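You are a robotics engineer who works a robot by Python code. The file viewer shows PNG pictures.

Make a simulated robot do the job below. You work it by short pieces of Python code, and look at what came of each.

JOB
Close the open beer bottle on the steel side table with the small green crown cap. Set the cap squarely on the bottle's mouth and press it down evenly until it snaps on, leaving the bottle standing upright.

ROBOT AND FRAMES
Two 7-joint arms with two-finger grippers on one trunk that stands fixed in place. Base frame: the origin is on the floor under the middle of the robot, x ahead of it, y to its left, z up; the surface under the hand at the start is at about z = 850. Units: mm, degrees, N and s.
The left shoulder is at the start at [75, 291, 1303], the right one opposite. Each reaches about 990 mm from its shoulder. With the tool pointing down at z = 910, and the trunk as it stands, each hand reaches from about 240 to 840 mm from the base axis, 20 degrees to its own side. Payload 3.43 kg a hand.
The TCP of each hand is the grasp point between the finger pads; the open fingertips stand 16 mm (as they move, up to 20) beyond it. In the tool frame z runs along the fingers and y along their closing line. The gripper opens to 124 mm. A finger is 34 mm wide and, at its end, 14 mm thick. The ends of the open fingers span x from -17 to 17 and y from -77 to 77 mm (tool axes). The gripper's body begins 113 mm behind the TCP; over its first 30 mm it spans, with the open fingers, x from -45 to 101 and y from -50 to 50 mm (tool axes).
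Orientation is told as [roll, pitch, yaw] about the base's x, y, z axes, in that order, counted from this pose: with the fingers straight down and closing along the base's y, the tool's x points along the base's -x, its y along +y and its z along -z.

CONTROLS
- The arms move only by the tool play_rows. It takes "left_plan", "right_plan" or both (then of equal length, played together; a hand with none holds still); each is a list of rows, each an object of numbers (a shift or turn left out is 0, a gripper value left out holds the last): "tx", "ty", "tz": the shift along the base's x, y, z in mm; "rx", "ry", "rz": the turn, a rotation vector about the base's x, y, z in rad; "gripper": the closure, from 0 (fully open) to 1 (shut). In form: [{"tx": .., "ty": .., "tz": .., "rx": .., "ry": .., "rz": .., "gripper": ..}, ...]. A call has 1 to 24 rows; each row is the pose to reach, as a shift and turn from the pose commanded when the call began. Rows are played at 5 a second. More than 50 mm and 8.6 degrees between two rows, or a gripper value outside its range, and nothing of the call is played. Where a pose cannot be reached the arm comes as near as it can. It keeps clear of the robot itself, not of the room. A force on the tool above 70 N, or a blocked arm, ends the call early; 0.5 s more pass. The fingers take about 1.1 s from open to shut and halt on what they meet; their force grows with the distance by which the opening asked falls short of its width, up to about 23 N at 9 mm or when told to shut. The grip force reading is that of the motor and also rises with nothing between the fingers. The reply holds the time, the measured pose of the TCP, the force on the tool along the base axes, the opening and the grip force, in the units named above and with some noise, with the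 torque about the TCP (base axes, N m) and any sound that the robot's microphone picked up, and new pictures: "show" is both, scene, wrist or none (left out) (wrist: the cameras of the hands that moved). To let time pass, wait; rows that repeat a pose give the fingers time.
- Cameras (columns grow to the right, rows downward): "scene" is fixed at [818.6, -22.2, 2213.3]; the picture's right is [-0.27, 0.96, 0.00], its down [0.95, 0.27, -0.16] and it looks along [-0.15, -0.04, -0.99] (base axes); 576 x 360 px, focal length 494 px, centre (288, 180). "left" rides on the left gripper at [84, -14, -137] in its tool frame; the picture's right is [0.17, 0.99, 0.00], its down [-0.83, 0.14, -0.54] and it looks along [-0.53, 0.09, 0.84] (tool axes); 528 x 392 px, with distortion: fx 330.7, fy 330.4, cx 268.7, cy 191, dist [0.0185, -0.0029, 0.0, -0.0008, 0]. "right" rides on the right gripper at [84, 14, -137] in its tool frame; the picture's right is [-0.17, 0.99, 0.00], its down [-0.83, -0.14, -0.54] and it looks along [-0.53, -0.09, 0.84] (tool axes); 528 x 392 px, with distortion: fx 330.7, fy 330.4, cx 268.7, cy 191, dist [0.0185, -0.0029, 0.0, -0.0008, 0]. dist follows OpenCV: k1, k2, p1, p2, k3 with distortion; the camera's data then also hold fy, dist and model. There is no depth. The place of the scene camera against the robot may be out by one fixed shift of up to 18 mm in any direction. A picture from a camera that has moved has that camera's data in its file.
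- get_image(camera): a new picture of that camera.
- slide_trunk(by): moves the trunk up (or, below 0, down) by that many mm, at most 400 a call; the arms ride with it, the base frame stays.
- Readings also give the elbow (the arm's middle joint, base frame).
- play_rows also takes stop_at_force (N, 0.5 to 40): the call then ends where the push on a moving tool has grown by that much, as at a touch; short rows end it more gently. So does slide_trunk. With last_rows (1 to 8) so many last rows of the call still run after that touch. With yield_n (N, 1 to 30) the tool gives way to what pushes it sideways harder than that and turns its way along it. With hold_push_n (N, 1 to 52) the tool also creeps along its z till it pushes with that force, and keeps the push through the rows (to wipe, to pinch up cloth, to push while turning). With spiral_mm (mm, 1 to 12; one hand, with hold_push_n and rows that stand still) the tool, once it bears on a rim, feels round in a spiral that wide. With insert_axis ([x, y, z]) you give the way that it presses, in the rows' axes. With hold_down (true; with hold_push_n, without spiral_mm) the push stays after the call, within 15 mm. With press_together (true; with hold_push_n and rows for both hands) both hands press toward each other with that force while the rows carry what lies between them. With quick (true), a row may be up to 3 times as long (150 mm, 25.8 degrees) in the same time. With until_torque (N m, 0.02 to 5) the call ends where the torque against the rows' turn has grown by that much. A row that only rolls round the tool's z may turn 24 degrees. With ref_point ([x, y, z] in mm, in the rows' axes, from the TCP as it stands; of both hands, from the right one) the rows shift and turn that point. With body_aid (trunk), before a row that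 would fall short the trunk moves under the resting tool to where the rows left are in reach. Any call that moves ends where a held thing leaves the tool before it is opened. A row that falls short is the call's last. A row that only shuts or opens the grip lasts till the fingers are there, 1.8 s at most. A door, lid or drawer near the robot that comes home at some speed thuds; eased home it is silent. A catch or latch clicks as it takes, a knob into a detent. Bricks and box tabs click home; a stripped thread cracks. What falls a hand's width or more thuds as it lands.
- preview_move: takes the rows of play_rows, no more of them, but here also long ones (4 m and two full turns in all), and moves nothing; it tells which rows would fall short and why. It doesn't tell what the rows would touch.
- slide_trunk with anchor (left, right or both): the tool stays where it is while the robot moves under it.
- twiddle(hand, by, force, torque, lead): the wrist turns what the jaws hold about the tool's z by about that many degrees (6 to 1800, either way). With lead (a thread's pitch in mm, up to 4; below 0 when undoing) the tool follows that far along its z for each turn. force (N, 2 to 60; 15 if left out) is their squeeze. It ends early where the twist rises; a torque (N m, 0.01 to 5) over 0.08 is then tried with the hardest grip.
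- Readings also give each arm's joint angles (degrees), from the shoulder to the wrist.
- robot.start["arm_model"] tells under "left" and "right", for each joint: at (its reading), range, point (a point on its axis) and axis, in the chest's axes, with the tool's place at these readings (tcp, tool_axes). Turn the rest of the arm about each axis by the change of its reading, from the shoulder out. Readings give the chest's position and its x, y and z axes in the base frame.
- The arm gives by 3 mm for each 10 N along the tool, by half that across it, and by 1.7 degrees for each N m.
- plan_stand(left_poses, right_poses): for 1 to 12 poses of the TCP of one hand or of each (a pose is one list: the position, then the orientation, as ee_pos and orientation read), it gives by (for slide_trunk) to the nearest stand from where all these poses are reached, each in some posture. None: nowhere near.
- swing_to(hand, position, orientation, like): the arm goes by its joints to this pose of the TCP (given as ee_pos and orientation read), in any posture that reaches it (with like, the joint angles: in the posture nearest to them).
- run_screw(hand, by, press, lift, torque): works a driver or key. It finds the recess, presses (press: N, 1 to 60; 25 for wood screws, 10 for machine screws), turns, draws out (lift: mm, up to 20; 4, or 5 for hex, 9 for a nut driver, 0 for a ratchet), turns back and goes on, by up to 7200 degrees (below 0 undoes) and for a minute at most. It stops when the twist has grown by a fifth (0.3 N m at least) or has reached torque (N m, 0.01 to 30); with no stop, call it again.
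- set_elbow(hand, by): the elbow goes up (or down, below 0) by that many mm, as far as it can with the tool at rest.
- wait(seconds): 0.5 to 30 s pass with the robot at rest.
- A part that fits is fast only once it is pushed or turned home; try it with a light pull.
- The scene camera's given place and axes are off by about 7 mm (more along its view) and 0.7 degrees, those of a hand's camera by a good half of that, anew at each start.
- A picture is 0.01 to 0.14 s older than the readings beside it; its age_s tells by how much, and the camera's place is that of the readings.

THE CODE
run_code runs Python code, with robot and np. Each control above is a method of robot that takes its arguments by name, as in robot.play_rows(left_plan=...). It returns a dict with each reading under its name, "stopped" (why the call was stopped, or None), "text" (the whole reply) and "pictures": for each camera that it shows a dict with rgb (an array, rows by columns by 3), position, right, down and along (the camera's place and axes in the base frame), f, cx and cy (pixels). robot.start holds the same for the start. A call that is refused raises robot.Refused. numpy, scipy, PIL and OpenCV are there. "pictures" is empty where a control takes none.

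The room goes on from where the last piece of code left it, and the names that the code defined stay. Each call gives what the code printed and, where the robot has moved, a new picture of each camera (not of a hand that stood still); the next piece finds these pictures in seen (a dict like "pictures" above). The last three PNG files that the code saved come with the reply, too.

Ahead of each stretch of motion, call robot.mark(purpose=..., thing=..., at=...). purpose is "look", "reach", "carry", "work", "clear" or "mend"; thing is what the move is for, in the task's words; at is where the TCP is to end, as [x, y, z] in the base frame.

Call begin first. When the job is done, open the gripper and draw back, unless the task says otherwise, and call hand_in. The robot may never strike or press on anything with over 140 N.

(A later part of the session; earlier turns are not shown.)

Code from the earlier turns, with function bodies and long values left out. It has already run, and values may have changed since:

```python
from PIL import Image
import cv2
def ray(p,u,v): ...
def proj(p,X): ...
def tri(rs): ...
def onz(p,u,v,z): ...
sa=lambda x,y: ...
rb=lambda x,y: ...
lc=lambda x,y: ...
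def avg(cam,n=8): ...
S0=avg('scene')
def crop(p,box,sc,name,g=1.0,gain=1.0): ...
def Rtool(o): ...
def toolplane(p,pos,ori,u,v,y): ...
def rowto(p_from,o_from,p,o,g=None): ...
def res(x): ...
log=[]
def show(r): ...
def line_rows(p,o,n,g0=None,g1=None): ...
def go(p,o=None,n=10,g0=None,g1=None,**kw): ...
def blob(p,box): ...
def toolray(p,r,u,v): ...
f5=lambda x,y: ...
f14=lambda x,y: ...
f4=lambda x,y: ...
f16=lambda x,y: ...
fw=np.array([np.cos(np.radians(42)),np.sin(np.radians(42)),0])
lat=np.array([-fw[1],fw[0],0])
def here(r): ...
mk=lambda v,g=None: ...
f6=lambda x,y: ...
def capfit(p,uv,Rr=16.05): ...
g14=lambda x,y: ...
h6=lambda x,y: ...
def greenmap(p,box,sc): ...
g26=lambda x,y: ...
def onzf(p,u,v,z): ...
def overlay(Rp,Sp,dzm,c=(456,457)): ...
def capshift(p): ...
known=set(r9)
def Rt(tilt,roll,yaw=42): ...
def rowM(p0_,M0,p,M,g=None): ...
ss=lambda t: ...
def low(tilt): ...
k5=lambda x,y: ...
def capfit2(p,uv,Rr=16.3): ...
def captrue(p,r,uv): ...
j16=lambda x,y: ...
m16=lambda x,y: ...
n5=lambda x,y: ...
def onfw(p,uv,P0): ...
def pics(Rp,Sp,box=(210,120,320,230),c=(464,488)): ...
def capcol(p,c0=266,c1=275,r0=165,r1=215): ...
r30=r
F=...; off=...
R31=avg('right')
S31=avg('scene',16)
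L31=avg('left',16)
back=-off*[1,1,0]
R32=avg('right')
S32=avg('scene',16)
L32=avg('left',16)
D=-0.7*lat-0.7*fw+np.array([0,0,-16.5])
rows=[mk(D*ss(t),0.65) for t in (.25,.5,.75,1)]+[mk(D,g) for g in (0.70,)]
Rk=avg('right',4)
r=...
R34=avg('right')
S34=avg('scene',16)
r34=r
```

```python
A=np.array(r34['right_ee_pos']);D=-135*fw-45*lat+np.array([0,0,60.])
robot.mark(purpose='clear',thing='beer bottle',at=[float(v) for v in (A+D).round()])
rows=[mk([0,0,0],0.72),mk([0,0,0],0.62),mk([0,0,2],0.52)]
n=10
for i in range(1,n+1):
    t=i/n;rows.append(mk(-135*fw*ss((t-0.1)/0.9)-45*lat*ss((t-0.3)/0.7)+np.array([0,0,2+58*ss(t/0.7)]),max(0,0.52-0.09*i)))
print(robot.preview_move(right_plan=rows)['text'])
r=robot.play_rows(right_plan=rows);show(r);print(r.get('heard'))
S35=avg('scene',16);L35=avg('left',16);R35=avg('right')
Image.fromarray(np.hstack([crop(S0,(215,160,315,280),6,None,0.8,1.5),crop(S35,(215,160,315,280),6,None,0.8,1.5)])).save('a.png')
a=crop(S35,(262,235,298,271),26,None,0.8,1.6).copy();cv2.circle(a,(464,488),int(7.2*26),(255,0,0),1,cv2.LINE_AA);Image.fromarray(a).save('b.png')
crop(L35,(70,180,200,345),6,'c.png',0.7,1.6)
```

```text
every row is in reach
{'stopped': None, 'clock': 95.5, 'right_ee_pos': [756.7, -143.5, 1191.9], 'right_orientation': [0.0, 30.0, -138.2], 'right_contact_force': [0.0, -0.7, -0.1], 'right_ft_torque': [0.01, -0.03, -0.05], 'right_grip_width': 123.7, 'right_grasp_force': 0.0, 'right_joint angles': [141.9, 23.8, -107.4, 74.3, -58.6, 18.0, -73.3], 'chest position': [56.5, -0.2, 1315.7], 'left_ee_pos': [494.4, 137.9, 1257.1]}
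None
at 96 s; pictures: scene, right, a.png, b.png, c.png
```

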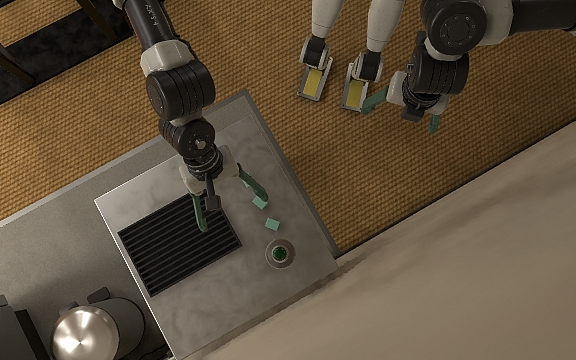

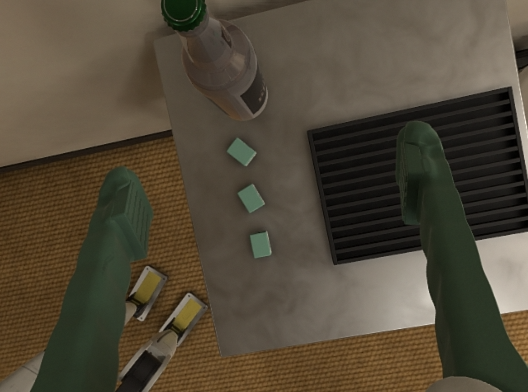

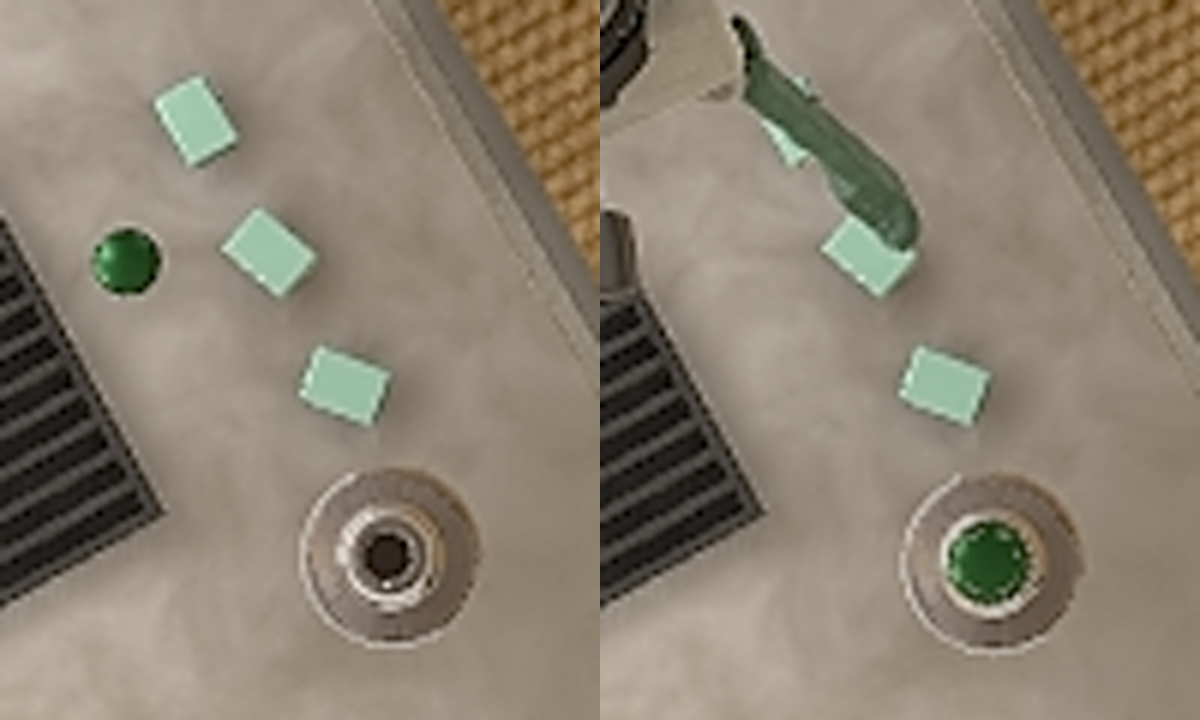

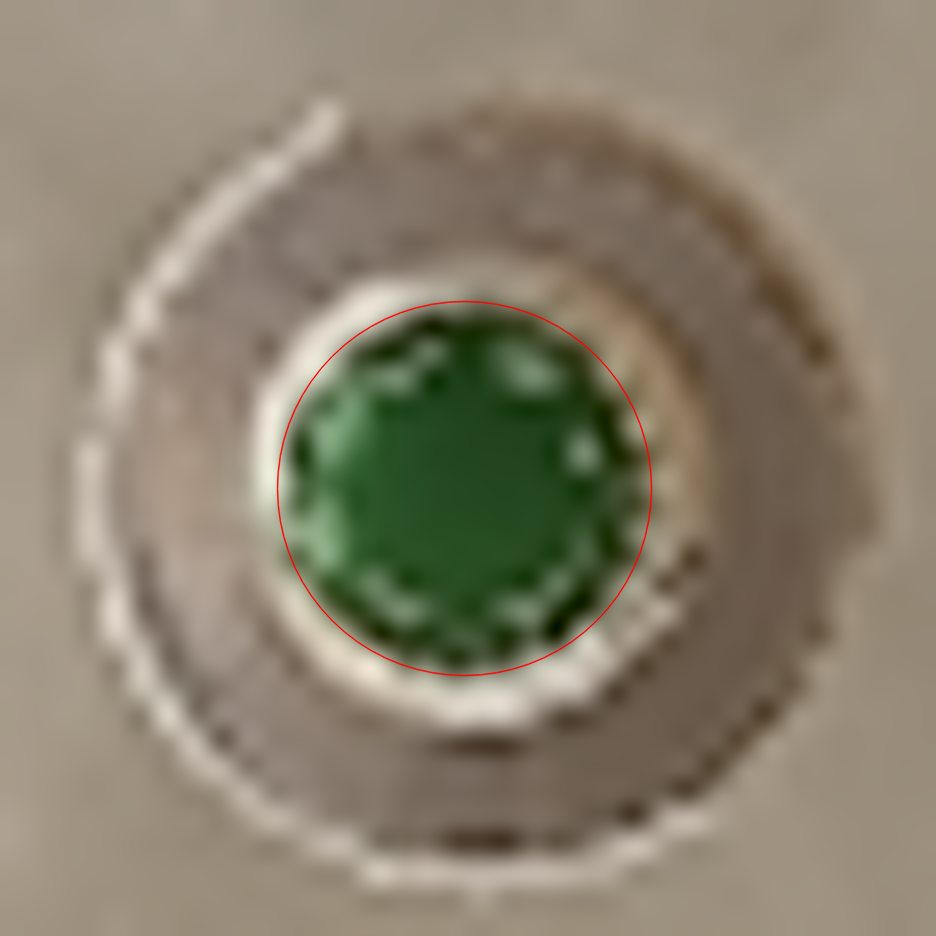

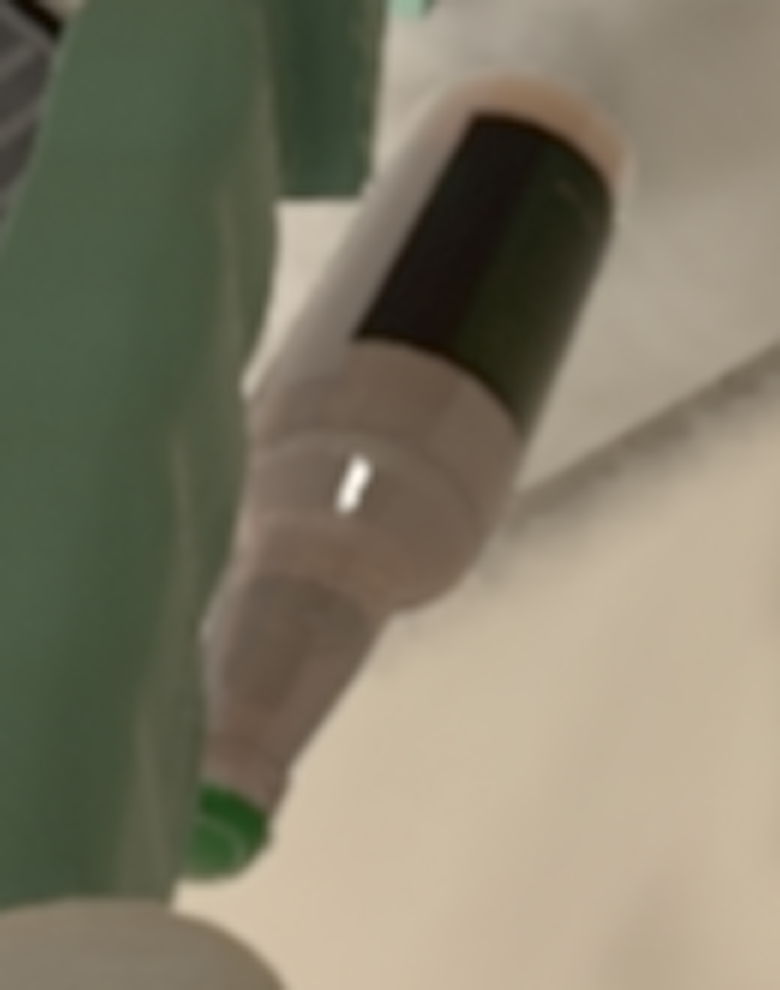

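Request:
hand_in()

```text
Handed in.
```

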